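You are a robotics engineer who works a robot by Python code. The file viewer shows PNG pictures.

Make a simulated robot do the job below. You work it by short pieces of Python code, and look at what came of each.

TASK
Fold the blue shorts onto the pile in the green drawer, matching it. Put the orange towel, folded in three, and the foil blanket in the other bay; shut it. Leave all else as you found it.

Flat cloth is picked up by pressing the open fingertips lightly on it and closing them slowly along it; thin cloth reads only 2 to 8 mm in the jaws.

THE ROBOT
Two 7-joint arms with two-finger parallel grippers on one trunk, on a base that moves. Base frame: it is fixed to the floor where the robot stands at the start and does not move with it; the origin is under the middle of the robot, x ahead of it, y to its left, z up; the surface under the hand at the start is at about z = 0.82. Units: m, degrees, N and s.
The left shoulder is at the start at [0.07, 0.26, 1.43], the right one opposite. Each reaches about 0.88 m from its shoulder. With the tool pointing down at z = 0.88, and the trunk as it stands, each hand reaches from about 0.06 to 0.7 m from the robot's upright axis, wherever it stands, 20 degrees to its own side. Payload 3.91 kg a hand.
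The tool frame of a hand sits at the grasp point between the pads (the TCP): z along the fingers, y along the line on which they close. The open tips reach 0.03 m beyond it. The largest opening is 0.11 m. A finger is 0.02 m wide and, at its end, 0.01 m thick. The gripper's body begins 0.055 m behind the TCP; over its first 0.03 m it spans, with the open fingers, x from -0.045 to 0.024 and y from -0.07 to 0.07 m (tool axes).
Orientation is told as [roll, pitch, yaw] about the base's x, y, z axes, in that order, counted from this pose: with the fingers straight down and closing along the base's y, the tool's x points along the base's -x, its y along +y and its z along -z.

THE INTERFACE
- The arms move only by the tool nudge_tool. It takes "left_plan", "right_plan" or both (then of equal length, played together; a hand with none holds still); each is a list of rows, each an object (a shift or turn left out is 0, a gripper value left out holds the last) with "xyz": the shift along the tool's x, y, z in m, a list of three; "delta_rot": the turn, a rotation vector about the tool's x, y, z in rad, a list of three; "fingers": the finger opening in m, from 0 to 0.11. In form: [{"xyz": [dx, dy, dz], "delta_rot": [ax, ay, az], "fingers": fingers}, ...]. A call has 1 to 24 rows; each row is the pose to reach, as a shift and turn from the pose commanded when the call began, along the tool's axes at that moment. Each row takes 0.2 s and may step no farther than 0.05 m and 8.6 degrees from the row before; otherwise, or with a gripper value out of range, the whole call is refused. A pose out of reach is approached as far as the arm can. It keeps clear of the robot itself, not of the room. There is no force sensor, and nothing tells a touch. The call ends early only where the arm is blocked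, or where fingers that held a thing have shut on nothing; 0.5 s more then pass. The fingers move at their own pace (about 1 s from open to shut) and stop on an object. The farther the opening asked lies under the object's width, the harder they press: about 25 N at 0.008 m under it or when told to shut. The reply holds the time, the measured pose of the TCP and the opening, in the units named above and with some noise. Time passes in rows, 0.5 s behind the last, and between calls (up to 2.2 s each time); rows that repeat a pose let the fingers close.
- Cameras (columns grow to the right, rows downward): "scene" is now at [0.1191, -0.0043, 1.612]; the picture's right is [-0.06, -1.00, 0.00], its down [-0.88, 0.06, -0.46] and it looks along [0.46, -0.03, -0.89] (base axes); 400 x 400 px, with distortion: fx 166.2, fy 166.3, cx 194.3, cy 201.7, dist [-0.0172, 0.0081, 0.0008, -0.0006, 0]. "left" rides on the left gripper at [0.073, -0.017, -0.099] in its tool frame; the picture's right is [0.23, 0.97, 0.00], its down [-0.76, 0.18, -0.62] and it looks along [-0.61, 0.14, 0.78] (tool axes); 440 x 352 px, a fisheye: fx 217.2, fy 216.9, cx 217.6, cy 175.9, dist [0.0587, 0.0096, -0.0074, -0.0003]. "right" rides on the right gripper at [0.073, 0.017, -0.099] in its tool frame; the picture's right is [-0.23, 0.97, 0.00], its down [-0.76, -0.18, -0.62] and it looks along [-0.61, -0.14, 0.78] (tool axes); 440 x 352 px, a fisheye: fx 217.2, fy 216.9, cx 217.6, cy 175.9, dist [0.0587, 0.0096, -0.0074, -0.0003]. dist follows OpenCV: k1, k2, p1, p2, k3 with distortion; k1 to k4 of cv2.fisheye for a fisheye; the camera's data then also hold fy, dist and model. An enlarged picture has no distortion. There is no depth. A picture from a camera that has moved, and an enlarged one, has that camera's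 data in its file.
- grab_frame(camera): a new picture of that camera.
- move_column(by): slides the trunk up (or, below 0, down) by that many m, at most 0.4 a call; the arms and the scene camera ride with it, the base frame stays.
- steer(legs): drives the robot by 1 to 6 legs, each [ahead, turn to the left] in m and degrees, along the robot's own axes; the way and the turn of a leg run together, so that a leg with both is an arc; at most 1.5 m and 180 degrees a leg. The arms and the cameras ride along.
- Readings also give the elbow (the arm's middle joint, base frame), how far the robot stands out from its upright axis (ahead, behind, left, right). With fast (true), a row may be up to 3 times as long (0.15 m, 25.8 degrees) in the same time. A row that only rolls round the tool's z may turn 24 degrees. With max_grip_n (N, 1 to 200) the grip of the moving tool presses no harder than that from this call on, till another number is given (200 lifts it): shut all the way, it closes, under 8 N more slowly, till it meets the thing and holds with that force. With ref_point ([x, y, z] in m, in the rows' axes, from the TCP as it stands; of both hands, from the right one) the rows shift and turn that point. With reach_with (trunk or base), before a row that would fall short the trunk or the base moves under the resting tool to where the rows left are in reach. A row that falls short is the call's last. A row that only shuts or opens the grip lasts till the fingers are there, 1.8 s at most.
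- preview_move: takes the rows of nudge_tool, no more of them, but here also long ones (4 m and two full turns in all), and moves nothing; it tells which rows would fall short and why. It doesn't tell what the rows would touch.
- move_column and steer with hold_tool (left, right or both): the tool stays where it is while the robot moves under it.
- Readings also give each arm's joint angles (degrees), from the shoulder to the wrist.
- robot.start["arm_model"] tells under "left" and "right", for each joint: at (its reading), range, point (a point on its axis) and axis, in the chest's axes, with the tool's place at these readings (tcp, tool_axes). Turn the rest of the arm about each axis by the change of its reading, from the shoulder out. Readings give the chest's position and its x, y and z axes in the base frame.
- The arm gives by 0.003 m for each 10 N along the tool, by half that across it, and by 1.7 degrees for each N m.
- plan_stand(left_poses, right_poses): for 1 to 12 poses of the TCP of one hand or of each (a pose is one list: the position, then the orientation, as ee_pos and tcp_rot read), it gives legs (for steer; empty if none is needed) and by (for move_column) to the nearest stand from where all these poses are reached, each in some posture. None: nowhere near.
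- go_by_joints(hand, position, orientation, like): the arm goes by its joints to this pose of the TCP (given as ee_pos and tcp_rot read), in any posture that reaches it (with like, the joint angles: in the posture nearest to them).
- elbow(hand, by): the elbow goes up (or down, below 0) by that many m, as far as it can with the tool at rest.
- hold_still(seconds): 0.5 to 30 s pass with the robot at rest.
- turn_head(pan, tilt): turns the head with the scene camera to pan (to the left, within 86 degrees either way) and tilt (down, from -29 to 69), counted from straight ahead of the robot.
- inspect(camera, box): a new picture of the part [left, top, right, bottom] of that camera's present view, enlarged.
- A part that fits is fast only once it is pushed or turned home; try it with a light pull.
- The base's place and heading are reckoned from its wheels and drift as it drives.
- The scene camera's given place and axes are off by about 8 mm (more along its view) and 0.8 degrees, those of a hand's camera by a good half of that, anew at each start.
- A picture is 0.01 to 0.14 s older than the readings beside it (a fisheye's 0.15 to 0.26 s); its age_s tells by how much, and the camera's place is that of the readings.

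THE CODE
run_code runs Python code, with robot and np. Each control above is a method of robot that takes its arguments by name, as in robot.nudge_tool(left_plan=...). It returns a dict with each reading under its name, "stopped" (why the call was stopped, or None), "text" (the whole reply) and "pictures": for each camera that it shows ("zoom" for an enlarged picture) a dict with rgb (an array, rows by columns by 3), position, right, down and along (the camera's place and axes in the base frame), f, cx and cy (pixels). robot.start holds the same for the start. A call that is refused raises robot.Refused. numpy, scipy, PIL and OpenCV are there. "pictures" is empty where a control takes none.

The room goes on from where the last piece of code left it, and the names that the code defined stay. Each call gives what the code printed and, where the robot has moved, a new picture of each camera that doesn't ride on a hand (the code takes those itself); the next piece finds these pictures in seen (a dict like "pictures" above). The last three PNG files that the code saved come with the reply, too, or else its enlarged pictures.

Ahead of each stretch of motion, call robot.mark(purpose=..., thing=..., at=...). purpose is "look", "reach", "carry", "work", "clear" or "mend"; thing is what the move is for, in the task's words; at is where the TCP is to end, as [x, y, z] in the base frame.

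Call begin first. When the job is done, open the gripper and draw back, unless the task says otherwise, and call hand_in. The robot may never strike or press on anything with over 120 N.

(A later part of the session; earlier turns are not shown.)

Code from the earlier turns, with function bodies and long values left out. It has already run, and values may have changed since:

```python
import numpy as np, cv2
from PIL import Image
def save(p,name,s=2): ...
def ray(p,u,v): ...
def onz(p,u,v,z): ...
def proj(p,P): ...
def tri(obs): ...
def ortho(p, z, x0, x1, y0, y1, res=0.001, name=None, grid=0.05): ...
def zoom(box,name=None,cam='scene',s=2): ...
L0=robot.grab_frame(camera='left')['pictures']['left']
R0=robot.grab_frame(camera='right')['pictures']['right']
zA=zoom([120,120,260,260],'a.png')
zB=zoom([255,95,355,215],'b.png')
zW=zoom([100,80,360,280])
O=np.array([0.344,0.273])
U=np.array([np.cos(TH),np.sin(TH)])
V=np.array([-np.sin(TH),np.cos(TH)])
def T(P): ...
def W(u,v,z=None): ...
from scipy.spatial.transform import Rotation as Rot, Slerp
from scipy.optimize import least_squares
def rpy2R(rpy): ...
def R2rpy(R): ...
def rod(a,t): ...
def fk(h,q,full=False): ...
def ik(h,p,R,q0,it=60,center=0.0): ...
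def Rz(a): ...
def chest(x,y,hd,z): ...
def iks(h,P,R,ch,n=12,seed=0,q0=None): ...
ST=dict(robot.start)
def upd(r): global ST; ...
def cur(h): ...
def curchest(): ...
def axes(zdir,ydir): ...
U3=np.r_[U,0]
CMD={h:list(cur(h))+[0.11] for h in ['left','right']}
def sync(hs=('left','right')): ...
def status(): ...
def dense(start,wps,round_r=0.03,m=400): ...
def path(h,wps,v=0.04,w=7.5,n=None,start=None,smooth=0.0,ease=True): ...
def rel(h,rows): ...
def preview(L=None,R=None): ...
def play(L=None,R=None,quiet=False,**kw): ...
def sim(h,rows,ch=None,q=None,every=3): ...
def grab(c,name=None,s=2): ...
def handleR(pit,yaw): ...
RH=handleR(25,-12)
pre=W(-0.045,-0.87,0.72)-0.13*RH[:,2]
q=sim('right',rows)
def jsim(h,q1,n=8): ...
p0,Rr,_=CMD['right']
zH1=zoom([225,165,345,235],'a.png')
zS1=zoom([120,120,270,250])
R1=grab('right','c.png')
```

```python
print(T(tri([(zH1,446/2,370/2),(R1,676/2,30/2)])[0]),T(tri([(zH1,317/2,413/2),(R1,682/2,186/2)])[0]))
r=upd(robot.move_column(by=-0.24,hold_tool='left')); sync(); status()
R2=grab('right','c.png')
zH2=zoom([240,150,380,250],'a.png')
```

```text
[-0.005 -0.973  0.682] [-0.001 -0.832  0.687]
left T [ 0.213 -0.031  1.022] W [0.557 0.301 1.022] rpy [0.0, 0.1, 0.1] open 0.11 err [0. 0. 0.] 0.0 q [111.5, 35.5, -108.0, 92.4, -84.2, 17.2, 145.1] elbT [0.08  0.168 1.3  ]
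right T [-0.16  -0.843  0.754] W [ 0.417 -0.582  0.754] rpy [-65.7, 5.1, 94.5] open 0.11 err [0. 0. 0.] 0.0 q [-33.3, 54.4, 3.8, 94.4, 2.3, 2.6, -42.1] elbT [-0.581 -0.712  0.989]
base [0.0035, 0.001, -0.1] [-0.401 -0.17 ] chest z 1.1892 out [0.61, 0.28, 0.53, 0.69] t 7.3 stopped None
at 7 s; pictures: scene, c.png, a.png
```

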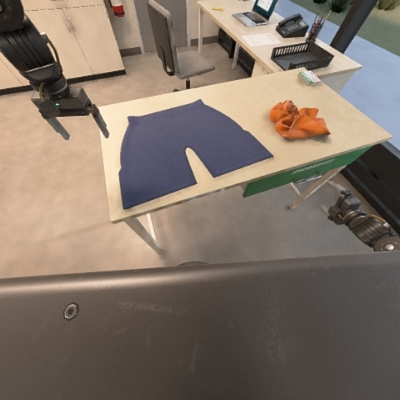

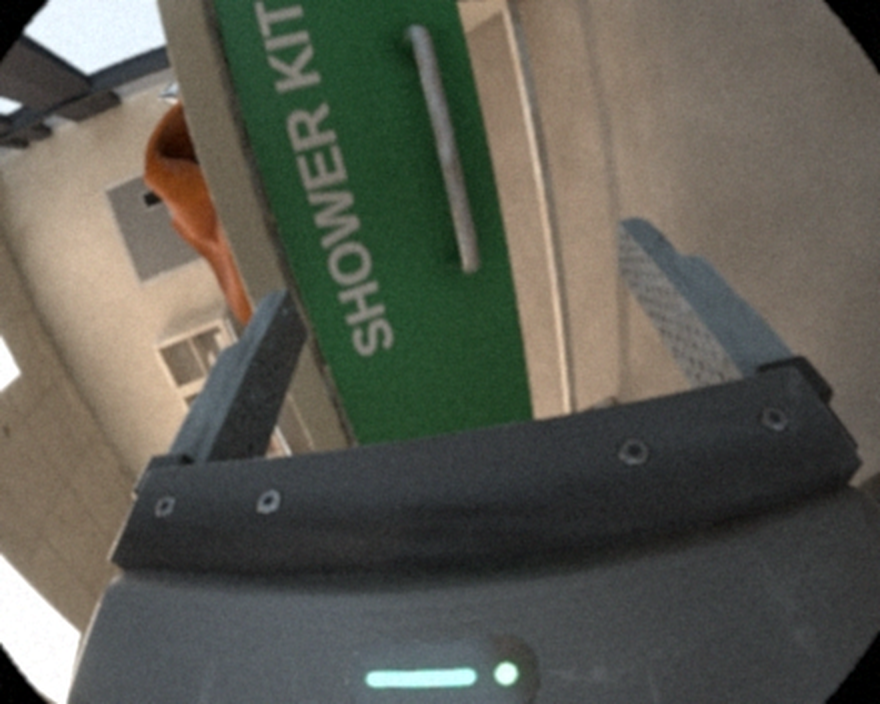

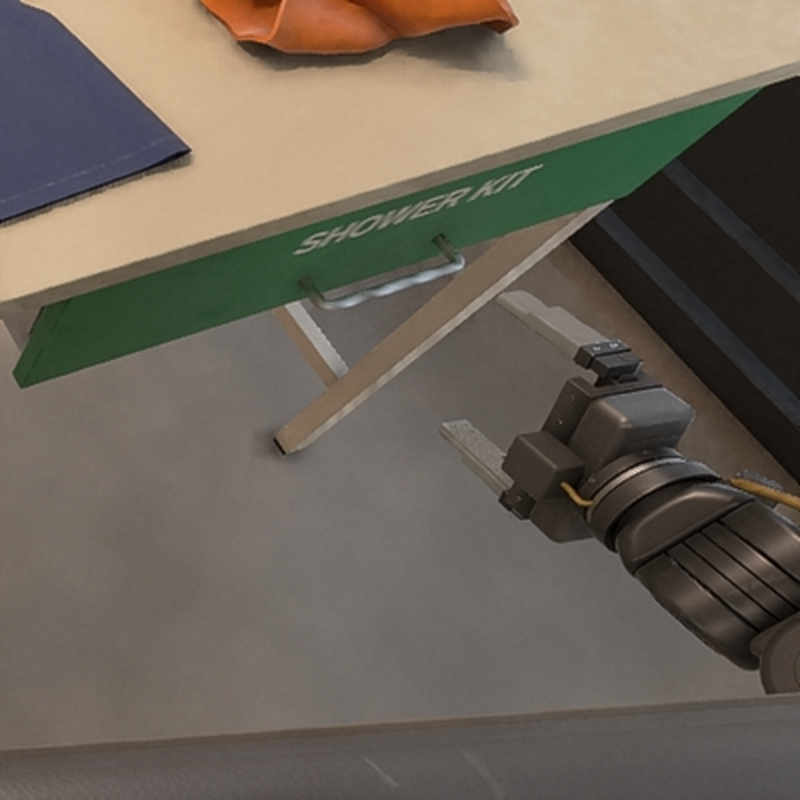

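```python
for n,obs in dict(
 barR=[(zH1,462/2,397/2),(zH2,461/2,264/2),(R1,697/2,27/2),(R2,418/2,33/2)],
 barL=[(zH1,333/2,436/2),(zH2,327/2,305/2),(R1,715/2,188/2),(R2,470/2,265/2)],
 barRh=[(R1,697/2,27/2),(R2,418/2,33/2)],
 barLh=[(R1,715/2,188/2),(R2,470/2,265/2)],
 postR=[(zH1,446/2,370/2),(zH2,439/2,239/2),(R1,676/2,30/2)],
 postL=[(zH1,317/2,413/2),(zH2,306/2,282/2),(R1,682/2,186/2)],
 drawBL=[(zH1,57/2,511/2),(zH2,22/2,388/2)],
 hemR=[(zH1,199/2,314/2),(zH2,191/2,151/2),(R0,226/2,181/2)],
 ).items():
    X,res=tri(obs); print(n,T(X),res)
```

```text
barR [-0.033 -0.968  0.689] [0.0053 0.0099 0.0081 0.0081]
barL [-0.031 -0.831  0.688] [0.007  0.0099 0.0094 0.0081]
barRh [-0.039 -0.963  0.685] [0.0019 0.0019]
barLh [-0.043 -0.83   0.687] [0.0017 0.0017]
postR [-0.004 -0.972  0.689] [0.006  0.0083 0.0141]
postL [-0.001 -0.832  0.691] [0.0026 0.0045 0.0061]
drawBL [ 0.    -0.566  0.662] [0.0002 0.0002]
hemR [ 0.062 -0.674  0.851] [0.0064 0.0047 0.0109]
at 7 s; pictures: none, as the robot has not moved
```

```python
RH=handleR(20,-12)
bar=W(-0.04,-0.895,0.686)
robot.mark(purpose='reach',thing='green drawer handle',at=[float(a) for a in bar-0.01*RH[:,2]])
rows=path('right',[(bar-0.055*RH[:,2],RH,0.045)],v=0.03)
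rows2=path('right',[(bar,RH),(bar-0.40*U3,RH)],start=rows[-1])
preview(R=rows+rows2)
play(R=rows)
R3=grab('right','c.png')
zH3=zoom([270,150,350,220],'a.png')
```

```text
every row is in reach
left T [ 0.213 -0.031  1.022] W [0.557 0.301 1.022] rpy [0.0, 0.0, 0.1] open 0.11 err [-0.2  0.1 -0.3] 0.1 q [111.5, 35.5, -108.0, 92.4, -84.1, 17.1, 145.1] elbT [0.08  0.168 1.299]
right T [-0.091 -0.883  0.704] W [ 0.494 -0.602  0.704] rpy [-70.2, 4.2, 94.4] open 0.0451 err [-0.4  0.6 -0.2] 0.3 q [-9.0, 47.9, -7.9, 70.0, -2.1, 14.8, -47.5] elbT [-0.492 -0.705  0.931]
base [0.0035, 0.001, -0.1] [-0.401 -0.17 ] chest z 1.1893 out [0.61, 0.28, 0.53, 0.71] t 8.7 stopped None
at 9 s; pictures: scene, c.png, a.png
```

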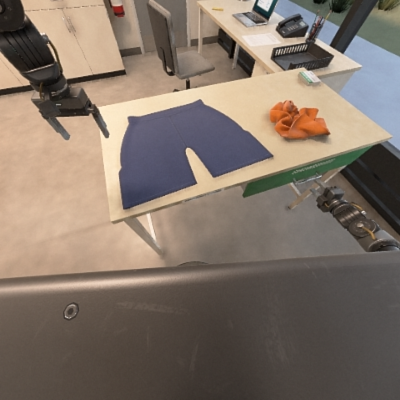

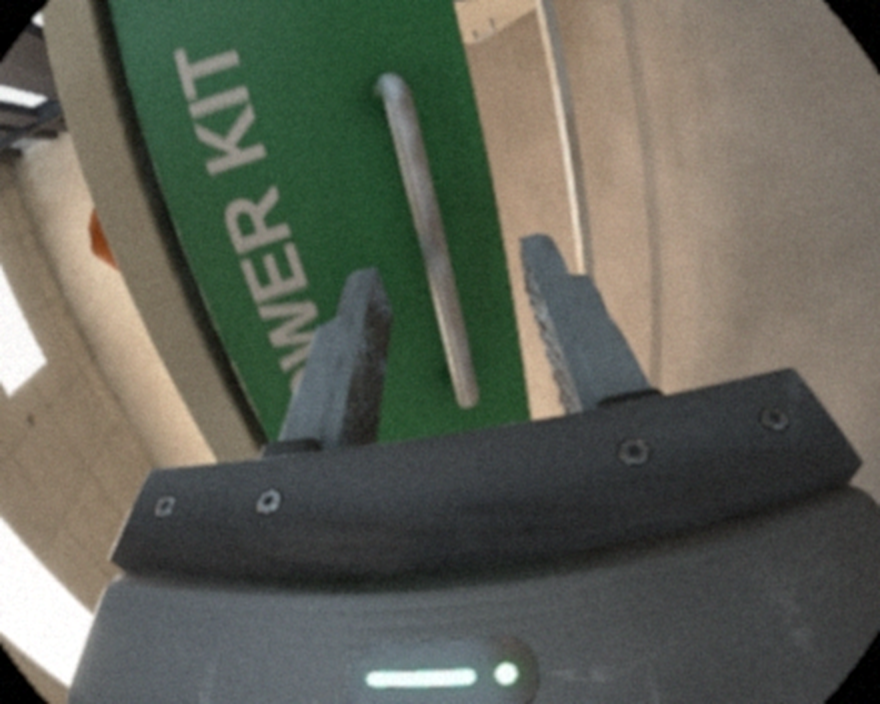

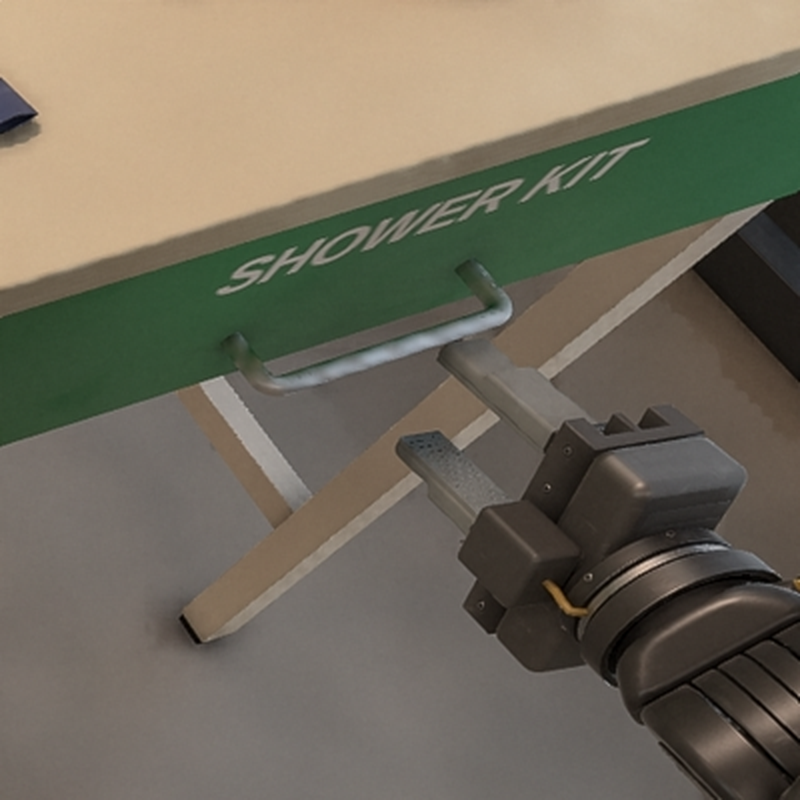

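```python
for n,obs in dict(
 barRh=[(R1,697/2,27/2),(R2,418/2,33/2),(R3,393/2,85/2)],
 barLh=[(R1,715/2,188/2),(R2,470/2,265/2),(R3,467/2,400/2)],
 Tbase=[(R2,300/2,12/2),(R3,238/2,58/2)],
 ).items():
    X,res=tri(obs); print(n,T(X),res)
p,R=cur('right')
tips=[p+0.03*R[:,2]+s*0.0275*R[:,1] for s in (-1,1)]
print(proj(zH3,tips)*2, proj(R3,tips)*2)
```

```text
barRh [-0.039 -0.963  0.685] [0.0022 0.0015 0.0008]
barLh [-0.042 -0.829  0.686] [0.0018 0.0017 0.0006]
Tbase [-0.003 -0.997  0.737] [0.0003 0.0003]
[[428.56534867 369.45132865]
 [387.85609299 457.4271123 ]] [[358.19600546 307.93120342]
 [513.31359494 276.78386601]]
at 9 s; pictures: none, as the robot has not moved
```

```python
def crop(p,box,s,name=None,pts=None,step=10):
    l,t,r,b=box; im=cv2.resize(p['rgb'][t:b,l:r],None,fx=s,fy=s,interpolation=cv2.INTER_CUBIC)
    for x in range((l//step+1)*step,r,step):
        c=int((x-l+0.5)*s); cv2.line(im,(c,0),(c,6),(255,255,0),1); cv2.putText(im,str(x),(c-10,18),0,0.35,(255,255,0),1)
    for y in range((t//step+1)*step,b,step):
        c=int((y-t+0.5)*s); cv2.line(im,(0,c),(6,c),(255,255,0),1); cv2.putText(im,str(y),(8,c+3),0,0.35,(255,255,0),1)
    if pts is not None:
        for u,v in pts: cv2.circle(im,(int((u-l+0.5)*s),int((v-t+0.5)*s)),3,(255,0,0),-1)
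    if name: Image.fromarray(im).save(name)
    return im
def tipcorners(p,R,op):
    return [p+R@np.array([x,s*(op/2+t),0.03]) for s in(-1,1) for x,t in((0.01,0),(-0.01,0),(0.01,0.01))]
def avg(c,n=4):
    ps=[grab(c) for _ in range(n)]; p=dict(ps[-1]); p['rgb']=np.mean([a['rgb'].astype(float) for a in ps],0).astype(np.uint8); return p
Ra=avg('right'); La=avg('left')
p,R=cur('right'); uv=proj(Ra,tipcorners(p,R,0.045)); print(np.round(uv,1)); crop(Ra,(150,100,310,200),6,'a.png',uv)
pl,Rl=cur('left'); uv=proj(La,tipcorners(pl,Rl,0.11)); print(np.round(uv,1)); crop(La,(100,100,340,200),4.5,'b.png',uv)
uv=proj(R2,tipcorners(np.array([0.417,-0.582,0.754]),rpy2R([-65.7,5.1,94.5]),0.11)); print(np.round(uv,1)); crop(R2,(110,90,350,190),4.5,'c.png',uv)
```

```text
[[181.3 140.5]
 [190.  163.8]
 [167.7 143.6]
 [247.1 126.7]
 [251.5 151.9]
 [262.2 123.9]]
[[138.7 117.1]
 [137.8 142.8]
 [124.4 114.8]
 [295.  149.3]
 [284.3 170.9]
 [306.8 152.3]]
[[138.8 150.6]
 [149.7 172. ]
 [127.1 153.6]
 [294.8 118.1]
 [295.8 143.8]
 [309.1 115.7]]
at 9 s; pictures: a.png, b.png, c.png
```

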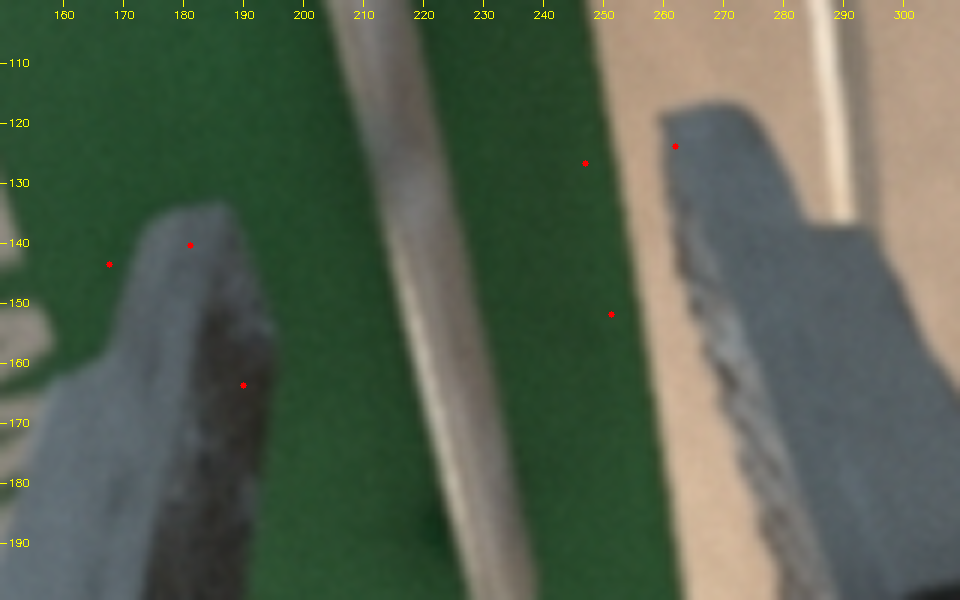

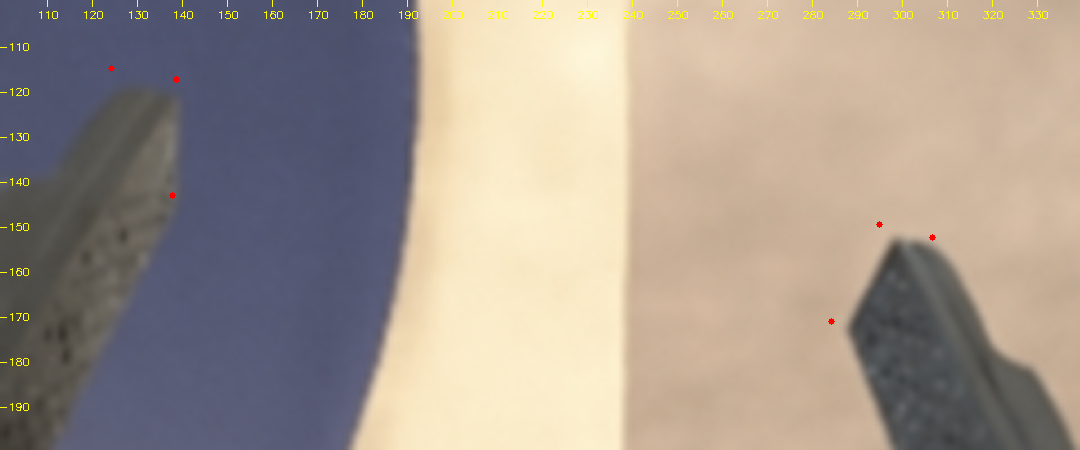

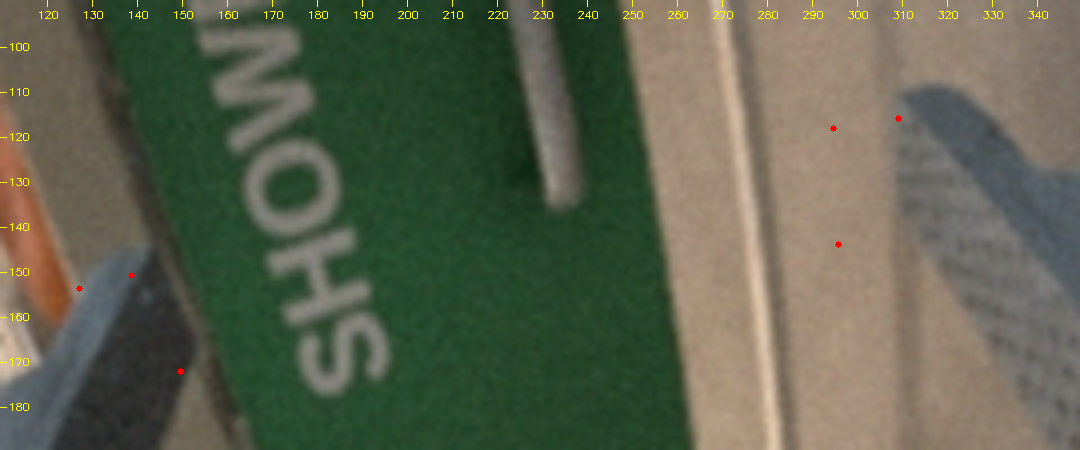

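```python
CAL={c:np.zeros(6) for c in ['scene','left','right']}
def corr(p,c,x=None):
    x=CAL[c] if x is None else x
    A=np.stack([p['right'],p['down'],p['along']],1).astype(float)
    q=dict(p); q['position']=np.array(p['position'])+A@x[:3]
    B=A@Rot.from_rotvec(x[3:]).as_matrix(); q['right'],q['down'],q['along']=B[:,0],B[:,1],B[:,2]
    return q
FIX=[]  # (cam,pic,u,v,P,sigma px)
PTS={}  # name: [(cam,pic,u,v,sigma)]
tc=tipcorners(p,R,0.045)
for P,uv in zip([tc[0],tc[1],tc[3],tc[4]],[(188,133),(196,156),(259,118.5),(263,145)]): FIX.append(('right',Ra,*uv,P,1.0))
tc=tipcorners(np.array([0.417,-0.582,0.754]),rpy2R([-65.7,5.1,94.5]),0.11)
for P,uv in zip([tc[0],tc[1],tc[3],tc[4]],[(143.5,144),(153.5,166),(309,110),(309.5,137)]): FIX.append(('right',R2,*uv,P,1.0))
tc=tipcorners(pl,Rl,0.11)
for P,uv in zip([tc[0],tc[1],tc[3],tc[4]],[(139.5,120),(139,145),(298.5,152),(288,173)]): FIX.append(('left',La,*uv,P,1.0))
FIX.append(('scene',zH3,452/2,350/2,tips[0],2.5)); FIX.append(('scene',zH3,412/2,448/2,tips[1],2.5))
PTS['barR']=[('scene',zH1,462/2,397/2,2),('scene',zH2,461/2,264/2,2),('scene',zH3,503/2,314/2,2),('right',R1,697/2,27/2,1.5),('right',R2,418/2,33/2,1.5),('right',R3,393/2,85/2,1.5)]
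PTS['barL']=[('scene',zH1,333/2,436/2,2),('scene',zH2,327/2,305/2,2),('scene',zH3,268/2,385/2,2),('right',R1,715/2,188/2,1.5),('right',R2,470/2,265/2,1.5),('right',R3,467/2,400/2,1.5)]
PTS['crotch']=[('scene',zA,393/2,343/2,1),('left',L0,73/2,243/2,1),('right',R0,711/2,176/2,1)]
PTS['hemR']=[('scene',zH1,199/2,314/2,1),('scene',zH2,191/2,151/2,1),('right',R0,226/2,181/2,1)]
PTS['notchL']=[('scene',zA,105/2,442/2,1.5),('left',L0,383/2,177/2,1.5)]
PTS['Tbase']=[('scene',zH3,610/2,175/2,3),('right',R2,300/2,12/2,2),('right',R3,238/2,58/2,2)]
zL=zoom([10,50,130,170],'a.png'); zS2=zoom([100,85,290,235],'b.png')
print(proj(zL,tipcorners(pl,Rl,0.11))*2)
def bundle(verbose=True):
    names=list(PTS); X0=[tri([(o[1],o[2],o[3]) for o in PTS[n]])[0] for n in names]
    cams=list(CAL)
    def f(x):
        cal={c:x[6*i:6*i+6] for i,c in enumerate(cams)}; e=[]
        for c,pic,u,v,P,s in FIX: e+=list((proj(corr(pic,c,cal[c]),P)[0]-[u,v])/s)
        for i,n in enumerate(names):
            P=x[18+3*i:21+3*i]
            for c,pic,u,v,s in PTS[n]: e+=list((proj(corr(pic,c,cal[c]),P)[0]-[u,v])/s)
        for c in cams:
            k=1 if c=='scene' else 0.6
            e+=list(cal[c][:3]/(0.006*k))+list(cal[c][3:]/np.radians(0.6*k))
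        return np.array(e)
    s=least_squares(f,np.r_[np.zeros(18),np.ravel(X0)],loss='soft_l1',f_scale=2,x_scale=0.01)
    for i,c in enumerate(cams): CAL[c]=s.x[6*i:6*i+6]; print(c,np.round(CAL[c][:3]*1000,1),np.round(np.degrees(CAL[c][3:]),2))
    if verbose:
        for i,n in enumerate(names): print(n,T(s.x[18+3*i:21+3*i]))
        print(np.round(s.fun,1))
bundle()
```

```text
[[648.8235222  619.30232029]
 [656.08491446 590.01401474]
 [669.84372365 618.32546933]
 [415.99197973 630.12246952]
 [427.3478401  600.46238917]
 [394.67806968 631.11296971]]
scene [ 2.2  1.4 15.1] [-0.4  -0.21 -0.08]
left [-1.7 -2.1  2.2] [-0.01 -0.02  0.08]
right [-5.3  3.3  8.5] [-0.14 -0.33 -0.06]
barR [-0.031 -0.957  0.691]
barL [-0.029 -0.821  0.69 ]
crotch [ 0.238 -0.357  0.816]
hemR [ 0.067 -0.683  0.828]
notchL [ 0.216 -0.067  0.824]
Tbase [-0.    -0.99   0.744]
[ 0.7 -0.4  1.4  1.7 -0.3 -0.4 -0.4  0.2 -0.3 -0.4  0.9  0.7 -0.6 -0.5
 -0.8 -0.1  0.3 -0.7 -0.1  0.4  0.  -0.2 -0.6  0.5  1.1  0.5  0.5 -1.1
 -0.1 -0.6 -0.4  0.2  0.  -0.2  0.7  0.8 -0.1 -0.7 -0.2  0.   0.4 -0.
 -0.5  0.3  0.3  0.2 -0.2  1.3  0.1 -0.2 -0.1 -0.4  0.3  0.2  0.1  0.3
  0.1 -0.  -0.1 -0.1 -0.3  0.1 -0.4  0.1  0.2 -0.4  0.2 -0.3 -2.5  0.7
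 -0.3 -0.5 -1.  -0.3  0.4  0.2  2.5 -0.7 -0.4 -0.1 -0.5 -0.6  0.6 -0.
 -0.1  0.2 -1.5  0.9  2.4 -0.4 -0.9 -0.2]
at 9 s; pictures: a.png, b.png
```

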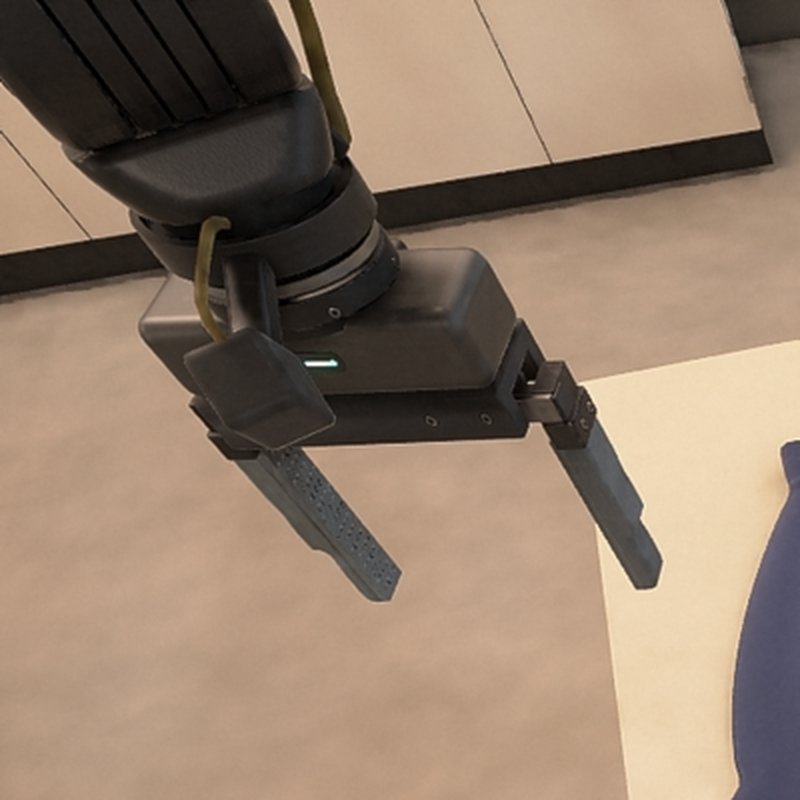

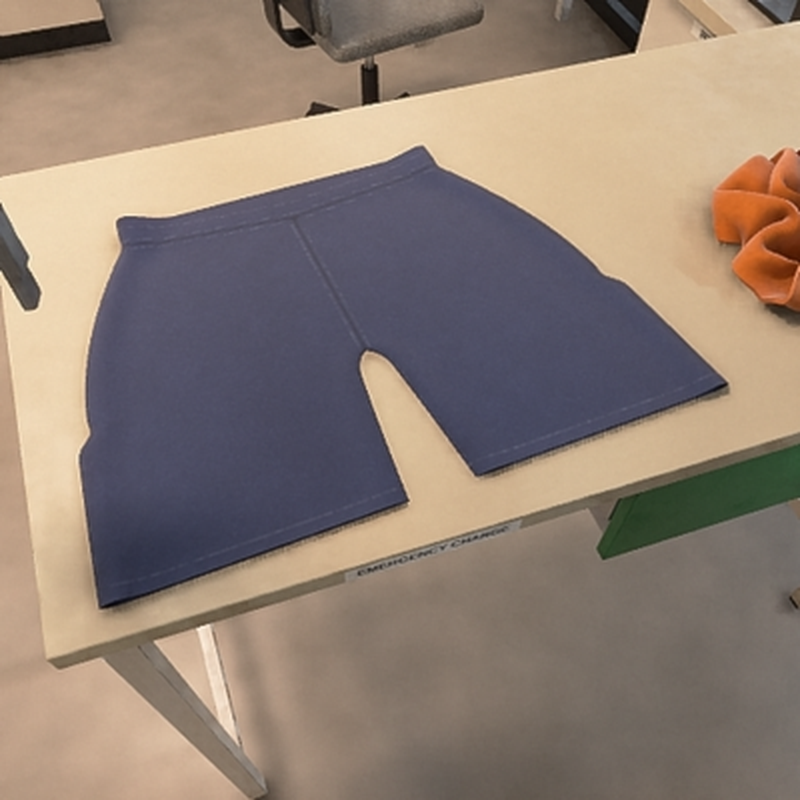

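```python
tc=tipcorners(pl,Rl,0.11)
for P,uv in zip([tc[0],tc[2],tc[3],tc[4],tc[5]],[(639,590),(658,588),(389,602),(401,572),(369,601)]): FIX.append(('scene',zL,uv[0]/2,uv[1]/2,P,1.5))
PTS['crotch'].append(('scene',zS2,366/2,348/2,1))
PTS['hemR'].append(('scene',zS2,728/2,382/2,1))
PTS['notchL'].append(('scene',zS2,90/2,433/2,1.5))
PTS['hemL']=[('scene',zA,128/2,632/2,1),('scene',zS2,100/2,607/2,1)]
PTS['hemLi']=[('scene',zA,437/2,515/2,1),('scene',zS2,409/2,501/2,1)]
PTS['hemRi']=[('scene',zA,506/2,488/2,1),('scene',zS2,476/2,475/2,1)]
PTS['wL']=[('scene',zA,123/2,187/2,1),('scene',zS2,117/2,218/2,1)]
PTS['wR']=[('scene',zA,455/2,94/2,1),('scene',zS2,423/2,146/2,1)]
PTS['tNL']=[('scene',zA,80/2,686/2,1),('scene',zS2,48/2,659/2,1)]
bundle()
for n,(pp,u,v) in dict(nl=(zA,80/2,686/2),nr=(zB,696/2,497/2),fr=(zB,270/2,63/2),fl=(zW,25,143)).items():
    print(n,T(onz(corr(pp,'scene'),u,v,0.818)))
```

```text
scene [-3.6  5.  17.6] [-0.17  0.13 -0.06]
left [-1.5 -2.2  2.1] [-0.07 -0.11  0.01]
right [-5.7  3.3  8.5] [-0.17 -0.2   0.  ]
barR [-0.032 -0.956  0.691]
barL [-0.029 -0.821  0.69 ]
crotch [ 0.238 -0.357  0.818]
hemR [ 0.068 -0.683  0.827]
notchL [ 0.217 -0.068  0.823]
Tbase [-0.001 -0.99   0.744]
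hemL [ 0.025 -0.052  0.828]
hemLi [ 0.043 -0.334  0.822]
hemRi [ 0.045 -0.4    0.831]
wL [ 0.511 -0.144  0.836]
wR [ 0.533 -0.529  0.832]
tNL [-0.007 -0.006  0.826]
[ 0.7 -0.4  1.4  1.7 -0.3 -0.4 -0.4  0.2 -0.4 -0.3  0.8  0.7 -0.7 -0.5
 -0.9 -0.1  0.4 -0.8 -0.   0.3  0.  -0.2 -0.6  0.5  1.3  0.2  0.6 -1.3
 -1.9  0.1 -0.9  0.4  0.8 -0.4  0.9 -0.5  0.1  0.2 -0.3 -0.3 -0.4  0.2
  0.  -0.1  0.6  0.8 -0.2 -0.7 -0.2  0.   0.3  0.1 -0.4  0.2  0.5  0.1
 -0.4  1.3  0.1 -0.2  0.  -0.4  0.1 -0.4 -0.1  0.4  0.5  0.2  0.5  1.5
 -0.4 -0.2  0.1 -0.4 -0.2  0.   0.1  0.9  0.4 -0.6  0.  -0.1 -0.4  0.4
 -2.7  0.8 -0.3 -0.5 -1.  -0.3  0.2 -0.2 -0.2  0.2 -0.  -0.   0.   0.
 -0.1 -0.   0.1  0.   0.2 -0.1 -0.2  0.1 -0.4 -0.   0.4  0.   0.1 -0.1
 -0.1  0.1 -0.6  0.8  2.9 -0.3  0.2 -0.1 -0.4 -0.6  0.6 -0.2 -0.3  0.
 -1.6  0.9  2.4 -0.5 -0.5  0. ]
nl [-0.004 -0.004  0.818]
nr [-0.004 -1.281  0.818]
fr [ 0.663 -1.282  0.818]
fl [ 0.67  -0.003  0.818]
at 9 s; pictures: none, as the robot has not moved
```

```python
bar=W(-0.031,-0.889,0.690); g=bar-0.008*RH[:,2]
robot.mark(purpose='reach',thing='green drawer handle',at=[float(a) for a in g])
rows=path('right',[(g,RH,0.04)],v=0.02)
rows+=[[g,RH,0.0]]
play(R=rows)
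if 0.005<ST['right_opening']<0.02:
    e=g-0.28*U3
    robot.mark(purpose='work',thing='green drawer',at=[float(a) for a in e])
    play(R=path('right',[(g-0.02*U3,RH,0)],v=0.01)+path('right',[(e,RH,0)],v=0.025,start=[g-0.02*U3,RH,0]))
R4=grab('right','c.png')
zD=zoom([230,130,400,290],'a.png')
```

```text
left T [ 0.213 -0.031  1.022] W [0.557 0.301 1.022] rpy [0.0, 0.1, 0.1] open 0.11 err [ 0.   0.  -0.5] 0.0 q [111.4, 35.5, -108.0, 92.4, -84.1, 17.1, 145.1] elbT [0.08  0.168 1.299]
right T [-0.038 -0.887  0.692] W [ 0.546 -0.591  0.692] rpy [-70.1, 4.1, 94.5] open 0.0099 err [ 0.1  0.9 -0.5] 0.3 q [2.7, 44.8, -13.3, 60.8, -5.0, 15.4, -50.3] elbT [-0.436 -0.704  0.917]
base [0.0035, 0.001, -0.1] [-0.401 -0.17 ] chest z 1.1893 out [0.61, 0.28, 0.53, 0.7] t 10.7 stopped None
left T [ 0.213 -0.031  1.021] W [0.557 0.301 1.021] rpy [0.0, 0.1, 0.1] open 0.11 err [-0.1  0.1 -1.1] 0.0 q [111.4, 35.6, -108.0, 92.5, -84.1, 17.1, 145.2] elbT [0.08  0.168 1.299]
right T [-0.315 -0.886  0.692] W [ 0.279 -0.665  0.692] rpy [-70.4, 4.0, 94.6] open 0.0099 err [ 2.6  2.6 -0.5] 0.3 q [-41.0, 48.3, 6.2, 69.8, 9.7, 36.4, -42.1] elbT [-0.619 -0.677  0.981]
base [0.0035, 0.001, -0.1] [-0.401 -0.17 ] chest z 1.1893 out [0.61, 0.28, 0.53, 0.77] t 14.3 stopped None
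at 14 s; pictures: scene, c.png, a.png
```

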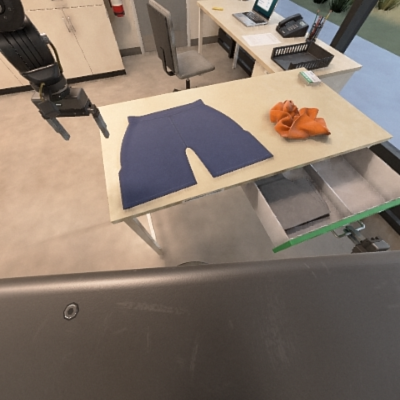

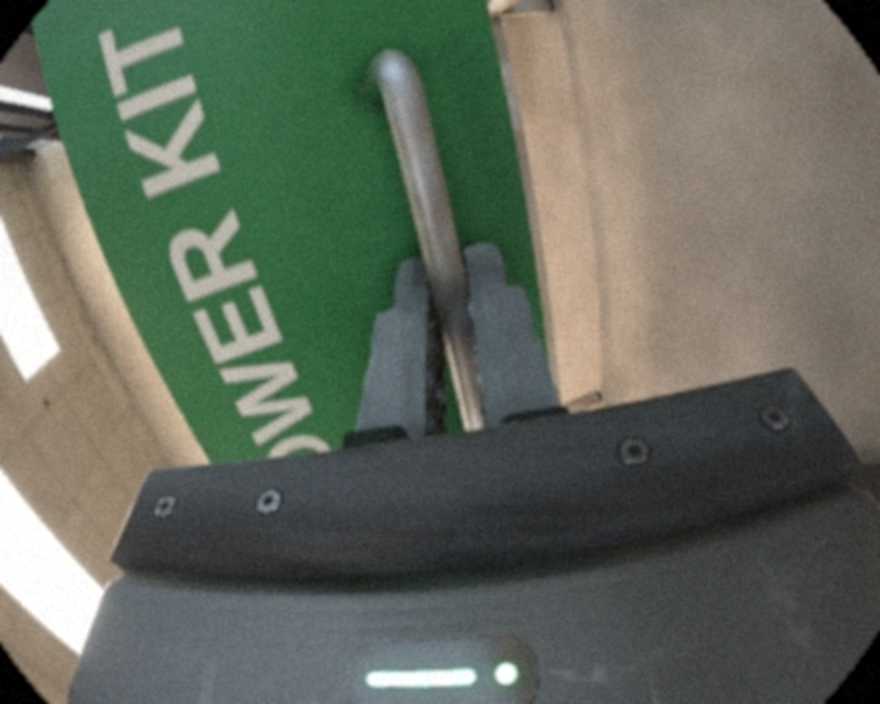

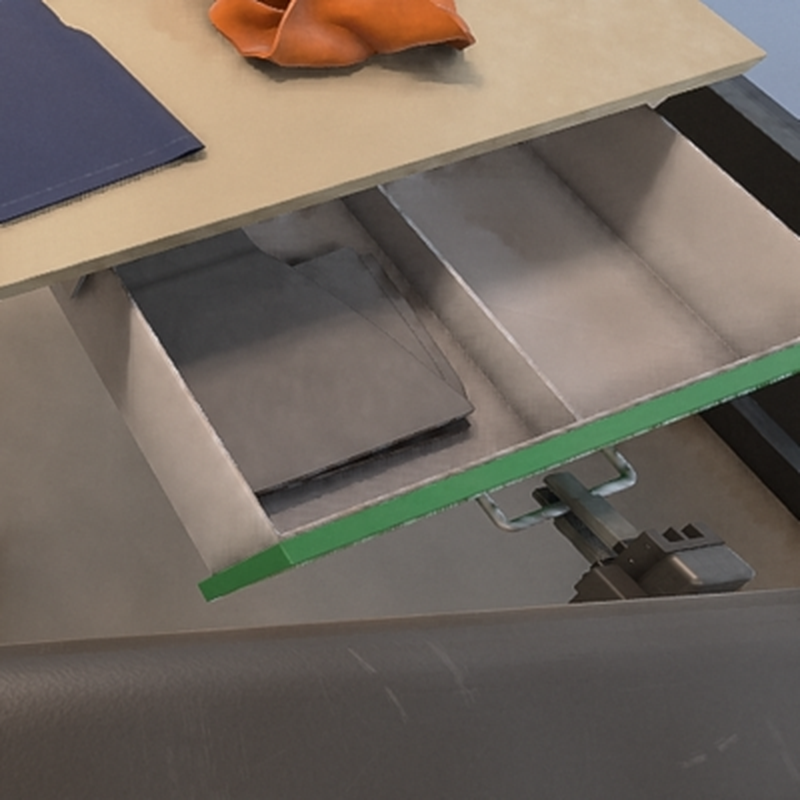

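```python
e=g-0.37*U3
robot.mark(purpose='work',thing='green drawer',at=[float(a) for a in e])
rows=path('right',[(e,RH,0)],v=0.015)
preview(R=rows)
play(R=rows)
zD=zoom([230,130,400,290],'a.png')
R4=grab('right','c.png')
```

```text
every row is in reach
left T [ 0.213 -0.03   1.021] W [0.557 0.301 1.021] rpy [0.0, 0.1, 0.1] open 0.11 err [ 0.1  0.6 -1.1] 0.0 q [111.4, 35.5, -108.0, 92.4, -84.1, 17.1, 145.1] elbT [0.08  0.168 1.299]
right T [-0.404 -0.885  0.692] W [ 0.192 -0.688  0.692] rpy [-70.4, 3.9, 94.9] open 0.0099 err [ 3.2  3.  -0.5] 0.6 q [-47.6, 45.8, 9.9, 62.5, 12.3, 48.7, -40.5] elbT [-0.646 -0.659  0.992]
base [0.0035, 0.001, -0.1] [-0.401 -0.17 ] chest z 1.1893 out [0.61, 0.28, 0.54, 0.8] t 16.0 stopped None
at 16 s; pictures: scene, a.png, c.png
```

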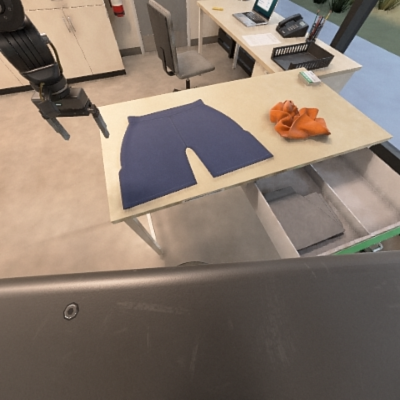

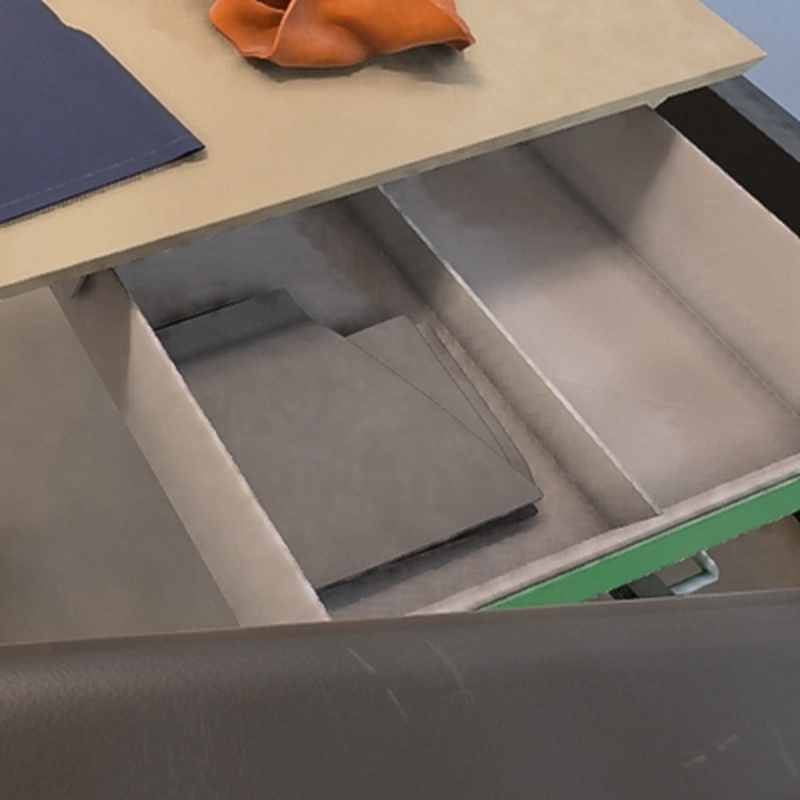

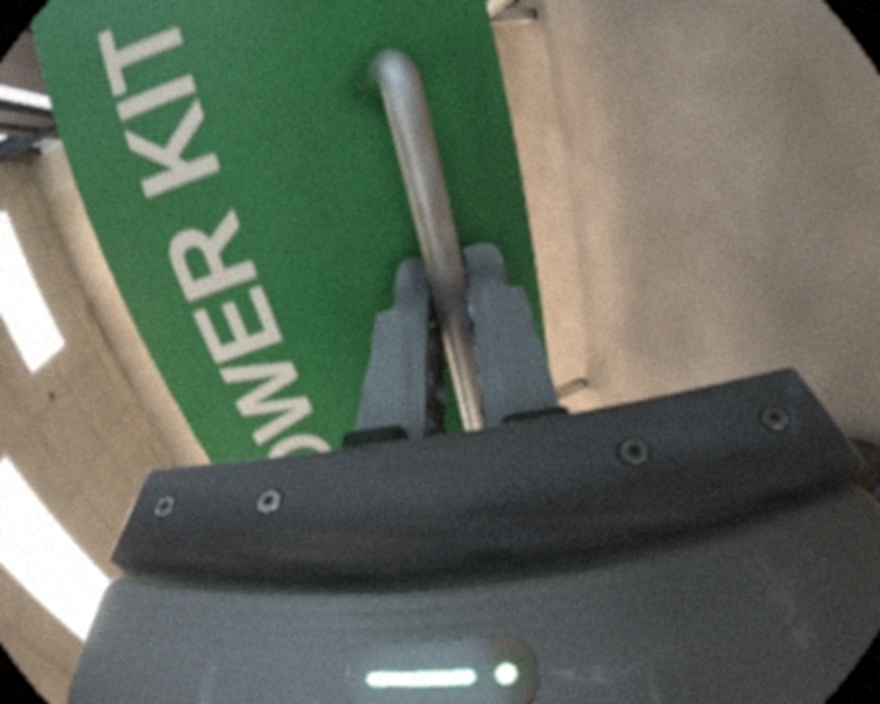

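```python
def orthoT(p,cam,z,u0,u1,v0,v1,res=0.001,name=None,grid=0.05,gain=1.0):
    p=corr(p,cam)
    us=np.arange(u1,u0,-res); vs=np.arange(v1,v0,-res)
    A,B=np.meshgrid(us,vs,indexing='ij')
    P=np.stack([O[0]+A.ravel()*U[0]+B.ravel()*V[0],O[1]+A.ravel()*U[1]+B.ravel()*V[1],np.full(A.size,z)],1)
    uv=proj(p,P).astype(np.float32)
    uv[((P-np.array(p['position']))@np.array(p['along']))<0.005]=-10
    im=cv2.remap(p['rgb'],uv[:,0].reshape(A.shape),uv[:,1].reshape(A.shape),cv2.INTER_CUBIC)
    im=np.clip(im*gain,0,255).astype(np.uint8); raw=im.copy()
    if grid:
        ov=im.copy()
        for x in np.arange(np.ceil(u0/grid)*grid,u1,grid):
            r=int(round((u1-x)/res)); cv2.line(ov,(0,r),(im.shape[1],r),(0,255,255),1)
        for y in np.arange(np.ceil(v0/grid)*grid,v1,grid):
            c=int(round((v1-y)/res)); cv2.line(ov,(c,0),(c,im.shape[0]),(0,255,255),1)
        im=cv2.addWeighted(im,0.8,ov,0.2,0)
        for x in np.arange(np.ceil(u0/grid)*grid,u1,grid):
            r=int(round((u1-x)/res)); cv2.putText(im,'%.2f'%x,(2,r-2),0,0.4,(255,0,0),1)
        for y in np.arange(np.ceil(v0/grid)*grid,v1,grid):
            c=int(round((v1-y)/res)); cv2.putText(im,'%.2f'%y,(c-14,12),0,0.4,(255,0,0),1)
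    if name: Image.fromarray(im).save(name)
    return raw
def pT(p,cam,u,v,z,s=2): return T(onz(corr(p,cam),u/s,v/s,z))
zP=zoom([262,180,352,265],'a.png')
zP2=zoom([300,185,350,240],'b.png')
orthoT(zD,'scene',0.685,-0.42,0.1,-0.5,-1.25,res=0.0008,name='c.png')
```

```text
Traceback (most recent call last):
  File "code19", line 27, in <module>
    orthoT(zD,'scene',0.685,-0.42,0.1,-0.5,-1.25,res=0.0008,name='c.png')
    ~~~~~~^^^^^^^^^^^^^^^^^^^^^^^^^^^^^^^^^^^^^^^^^^^^^^^^^^^^^^^^^^^^^^^
  File "code19", line 9, in orthoT
    im=cv2.remap(p['rgb'],uv[:,0].reshape(A.shape),uv[:,1].reshape(A.shape),cv2.INTER_CUBIC)
cv2.error: OpenCV(4.12.0) /io/opencv/modules/imgproc/src/imgwarp.cpp:1703: error: (-215:Assertion failed) !_map1.empty() in function 'remap'
at 16 s; pictures: a.png, b.png
```

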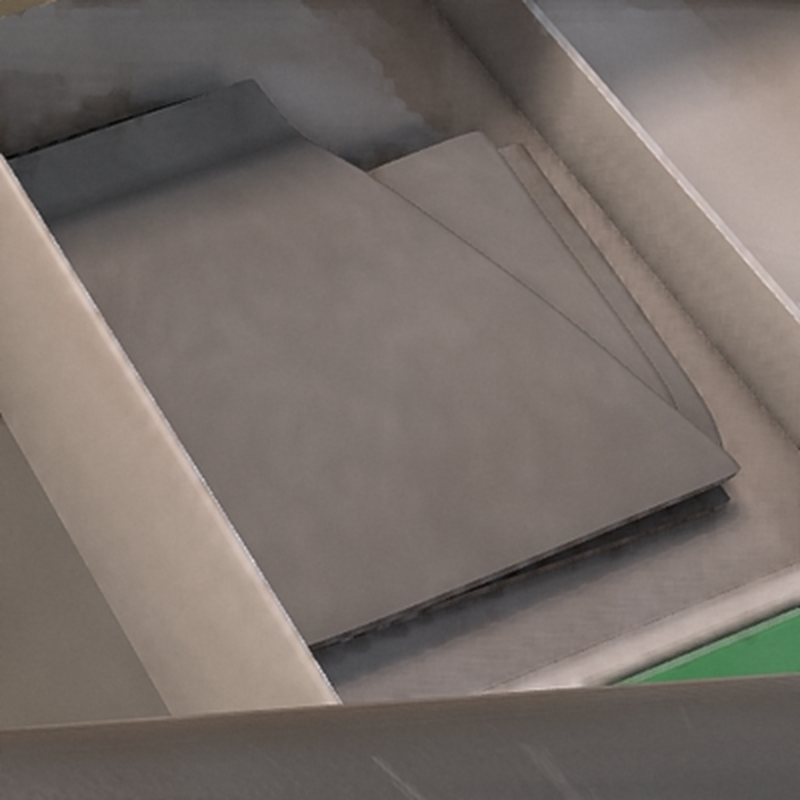

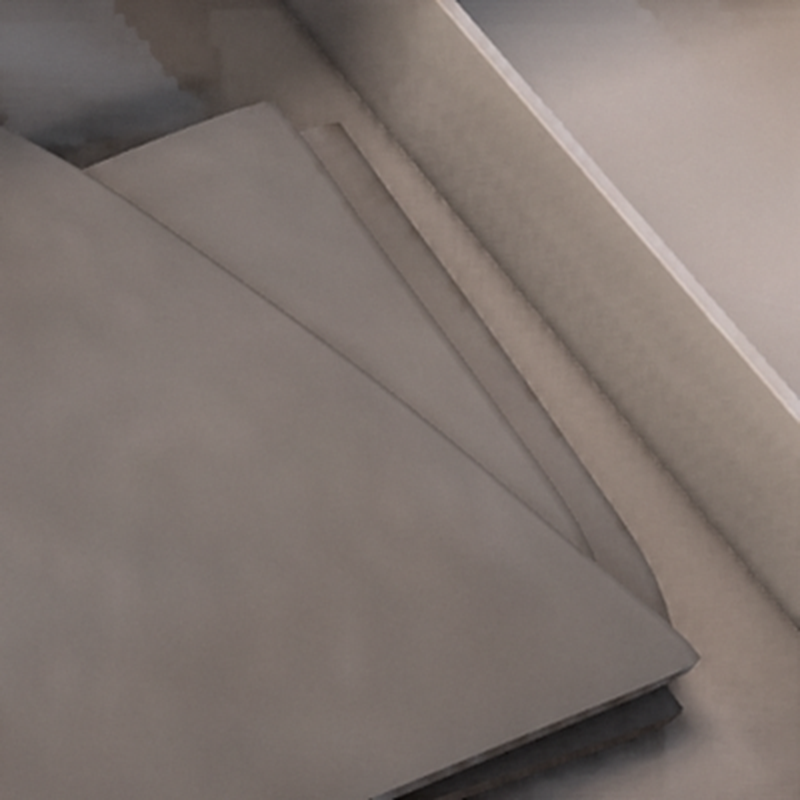

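```python
orthoT(zD,'scene',0.685,-0.42,0.1,-1.25,-0.5,res=0.0008,name='c.png')
for n,uv,z in [('waist corner',(250,80),0.69),('waist at wall',(8,157),0.69),('hem corner',(478,132),0.685),('hem corner2',(524,144),0.675),('fold corner',(740,468),0.69),('fold at wall',(312,648),0.69)]: print(n,pT(zP,'scene',*uv,z))
for n,uv,z in [('lwall',(118,272),0.78),('lwall',(325,612),0.78),('div',(381,186),0.74),('div',(660,513),0.74),('divfoot',(612,527),0.67),('divfoot',(400,270),0.67),('rwall',(648,105),0.78),('rfoot',(530,145),0.67),('rfoot',(797,415),0.67)]: print(n,pT(zD,'scene',*uv,z))
orthoT(zS1,'scene',0.824,-0.05,0.65,-0.75,0.05,res=0.0008,name='a.png')
```

```text
waist corner [-0.031 -0.78   0.69 ]
waist at wall [-0.031 -0.631  0.69 ]
hem corner [-0.098 -0.881  0.685]
hem corner2 [-0.11  -0.91   0.675]
fold corner [-0.294 -0.873  0.69 ]
fold at wall [-0.298 -0.631  0.69 ]
lwall [-0.003 -0.573  0.78 ]
lwall [-0.311 -0.57   0.78 ]
div [ 0.022 -0.903  0.74 ]
div [-0.337 -0.901  0.74 ]
divfoot [-0.339 -0.929  0.67 ]
divfoot [-0.045 -0.929  0.67 ]
rwall [ 1.000e-03 -1.181e+00  7.800e-01]
rfoot [ 0.051 -1.187  0.67 ]
rfoot [-0.311 -1.183  0.67 ]
at 16 s; pictures: c.png, a.png
```

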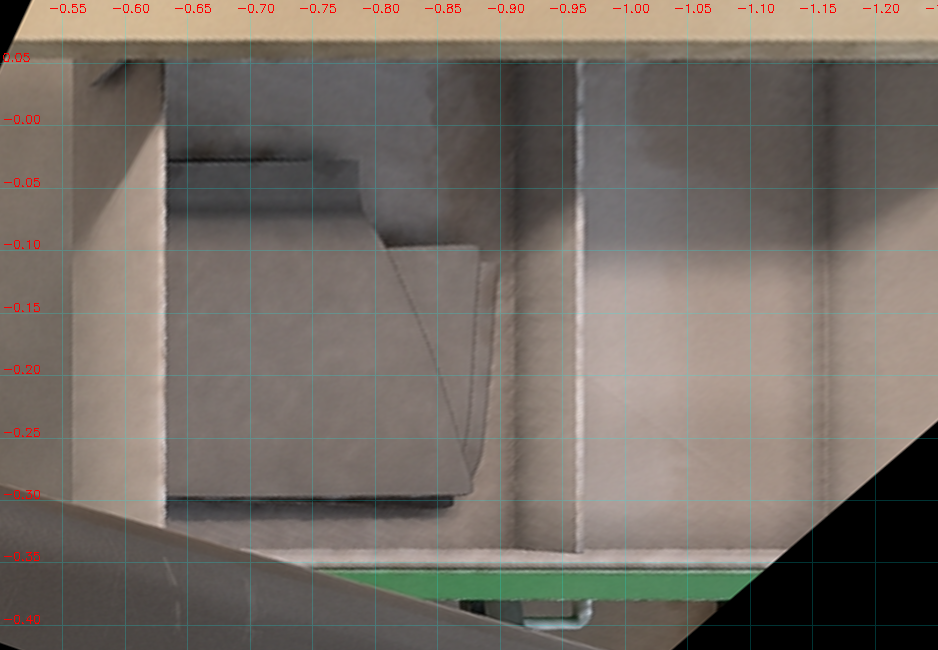

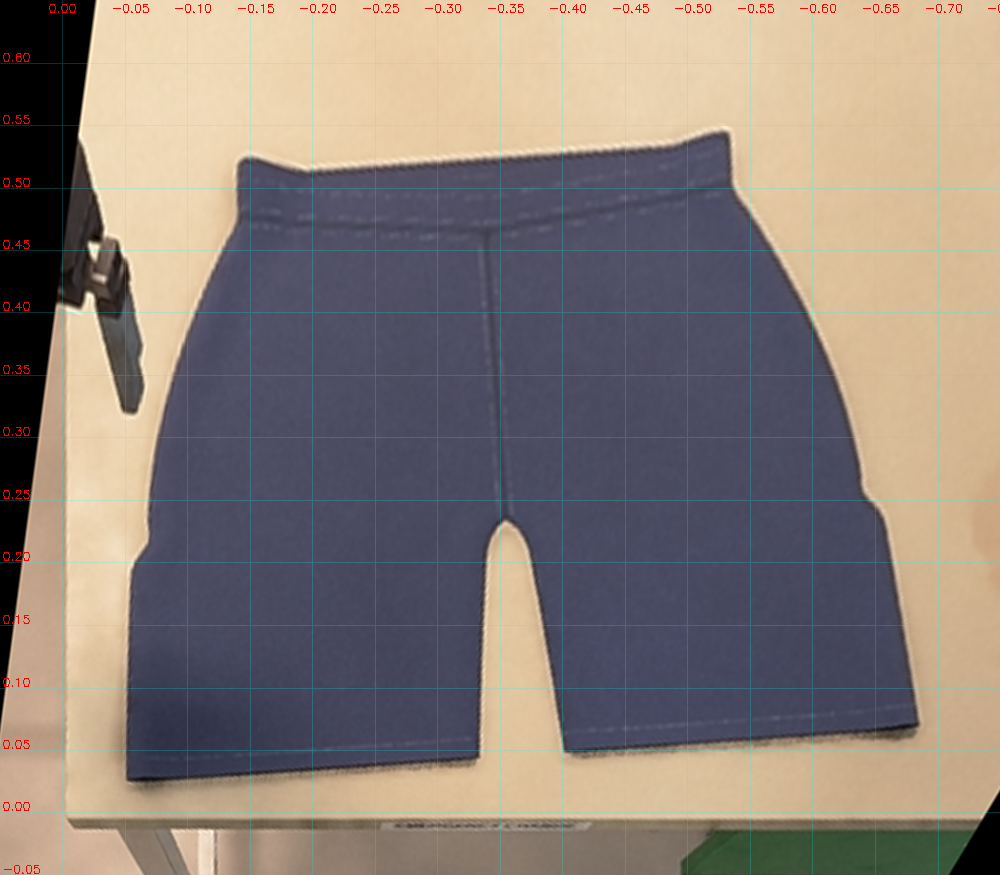

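```python
robot.mark(purpose='work',thing='green drawer',at=[float(a) for a in g-0.43*U3])
for d in (0.39,0.41,0.43):
    play(R=path('right',[(g-d*U3,RH,0)],v=0.011),quiet=True)
    err=(cur('right')[0]-CMD['right'][0])@U3
    print(d,err,ST['right_opening'],ST['stopped'])
    if err>0.0065 or ST['stopped']: break
status()
zD=zoom([230,130,400,290],'a.png')
R5=grab('right','c.png')
```

```text
0.39 0.003344942414252827 0.0099 None
0.41 0.0032074215870558625 0.0099 None
0.43 0.0037015822640605236 0.0099 None
left T [ 0.213 -0.03   1.021] W [0.557 0.301 1.021] rpy [0.0, 0.1, 0.1] open 0.11 err [ 0.1  0.6 -1. ] 0.0 q [111.4, 35.5, -108.0, 92.4, -84.1, 17.1, 145.1] elbT [0.08  0.168 1.299]
right T [-0.465 -0.885  0.692] W [ 0.134 -0.704  0.692] rpy [-70.4, 3.9, 94.9] open 0.0099 err [ 3.   3.1 -0.4] 0.6 q [-49.3, 44.0, 11.7, 54.4, 13.3, 58.4, -39.8] elbT [-0.656 -0.649  0.992]
base [0.0035, 0.001, -0.1] [-0.401 -0.17 ] chest z 1.1893 out [0.61, 0.28, 0.54, 0.81] t 18.3 stopped None
at 18 s; pictures: scene, a.png, c.png
```

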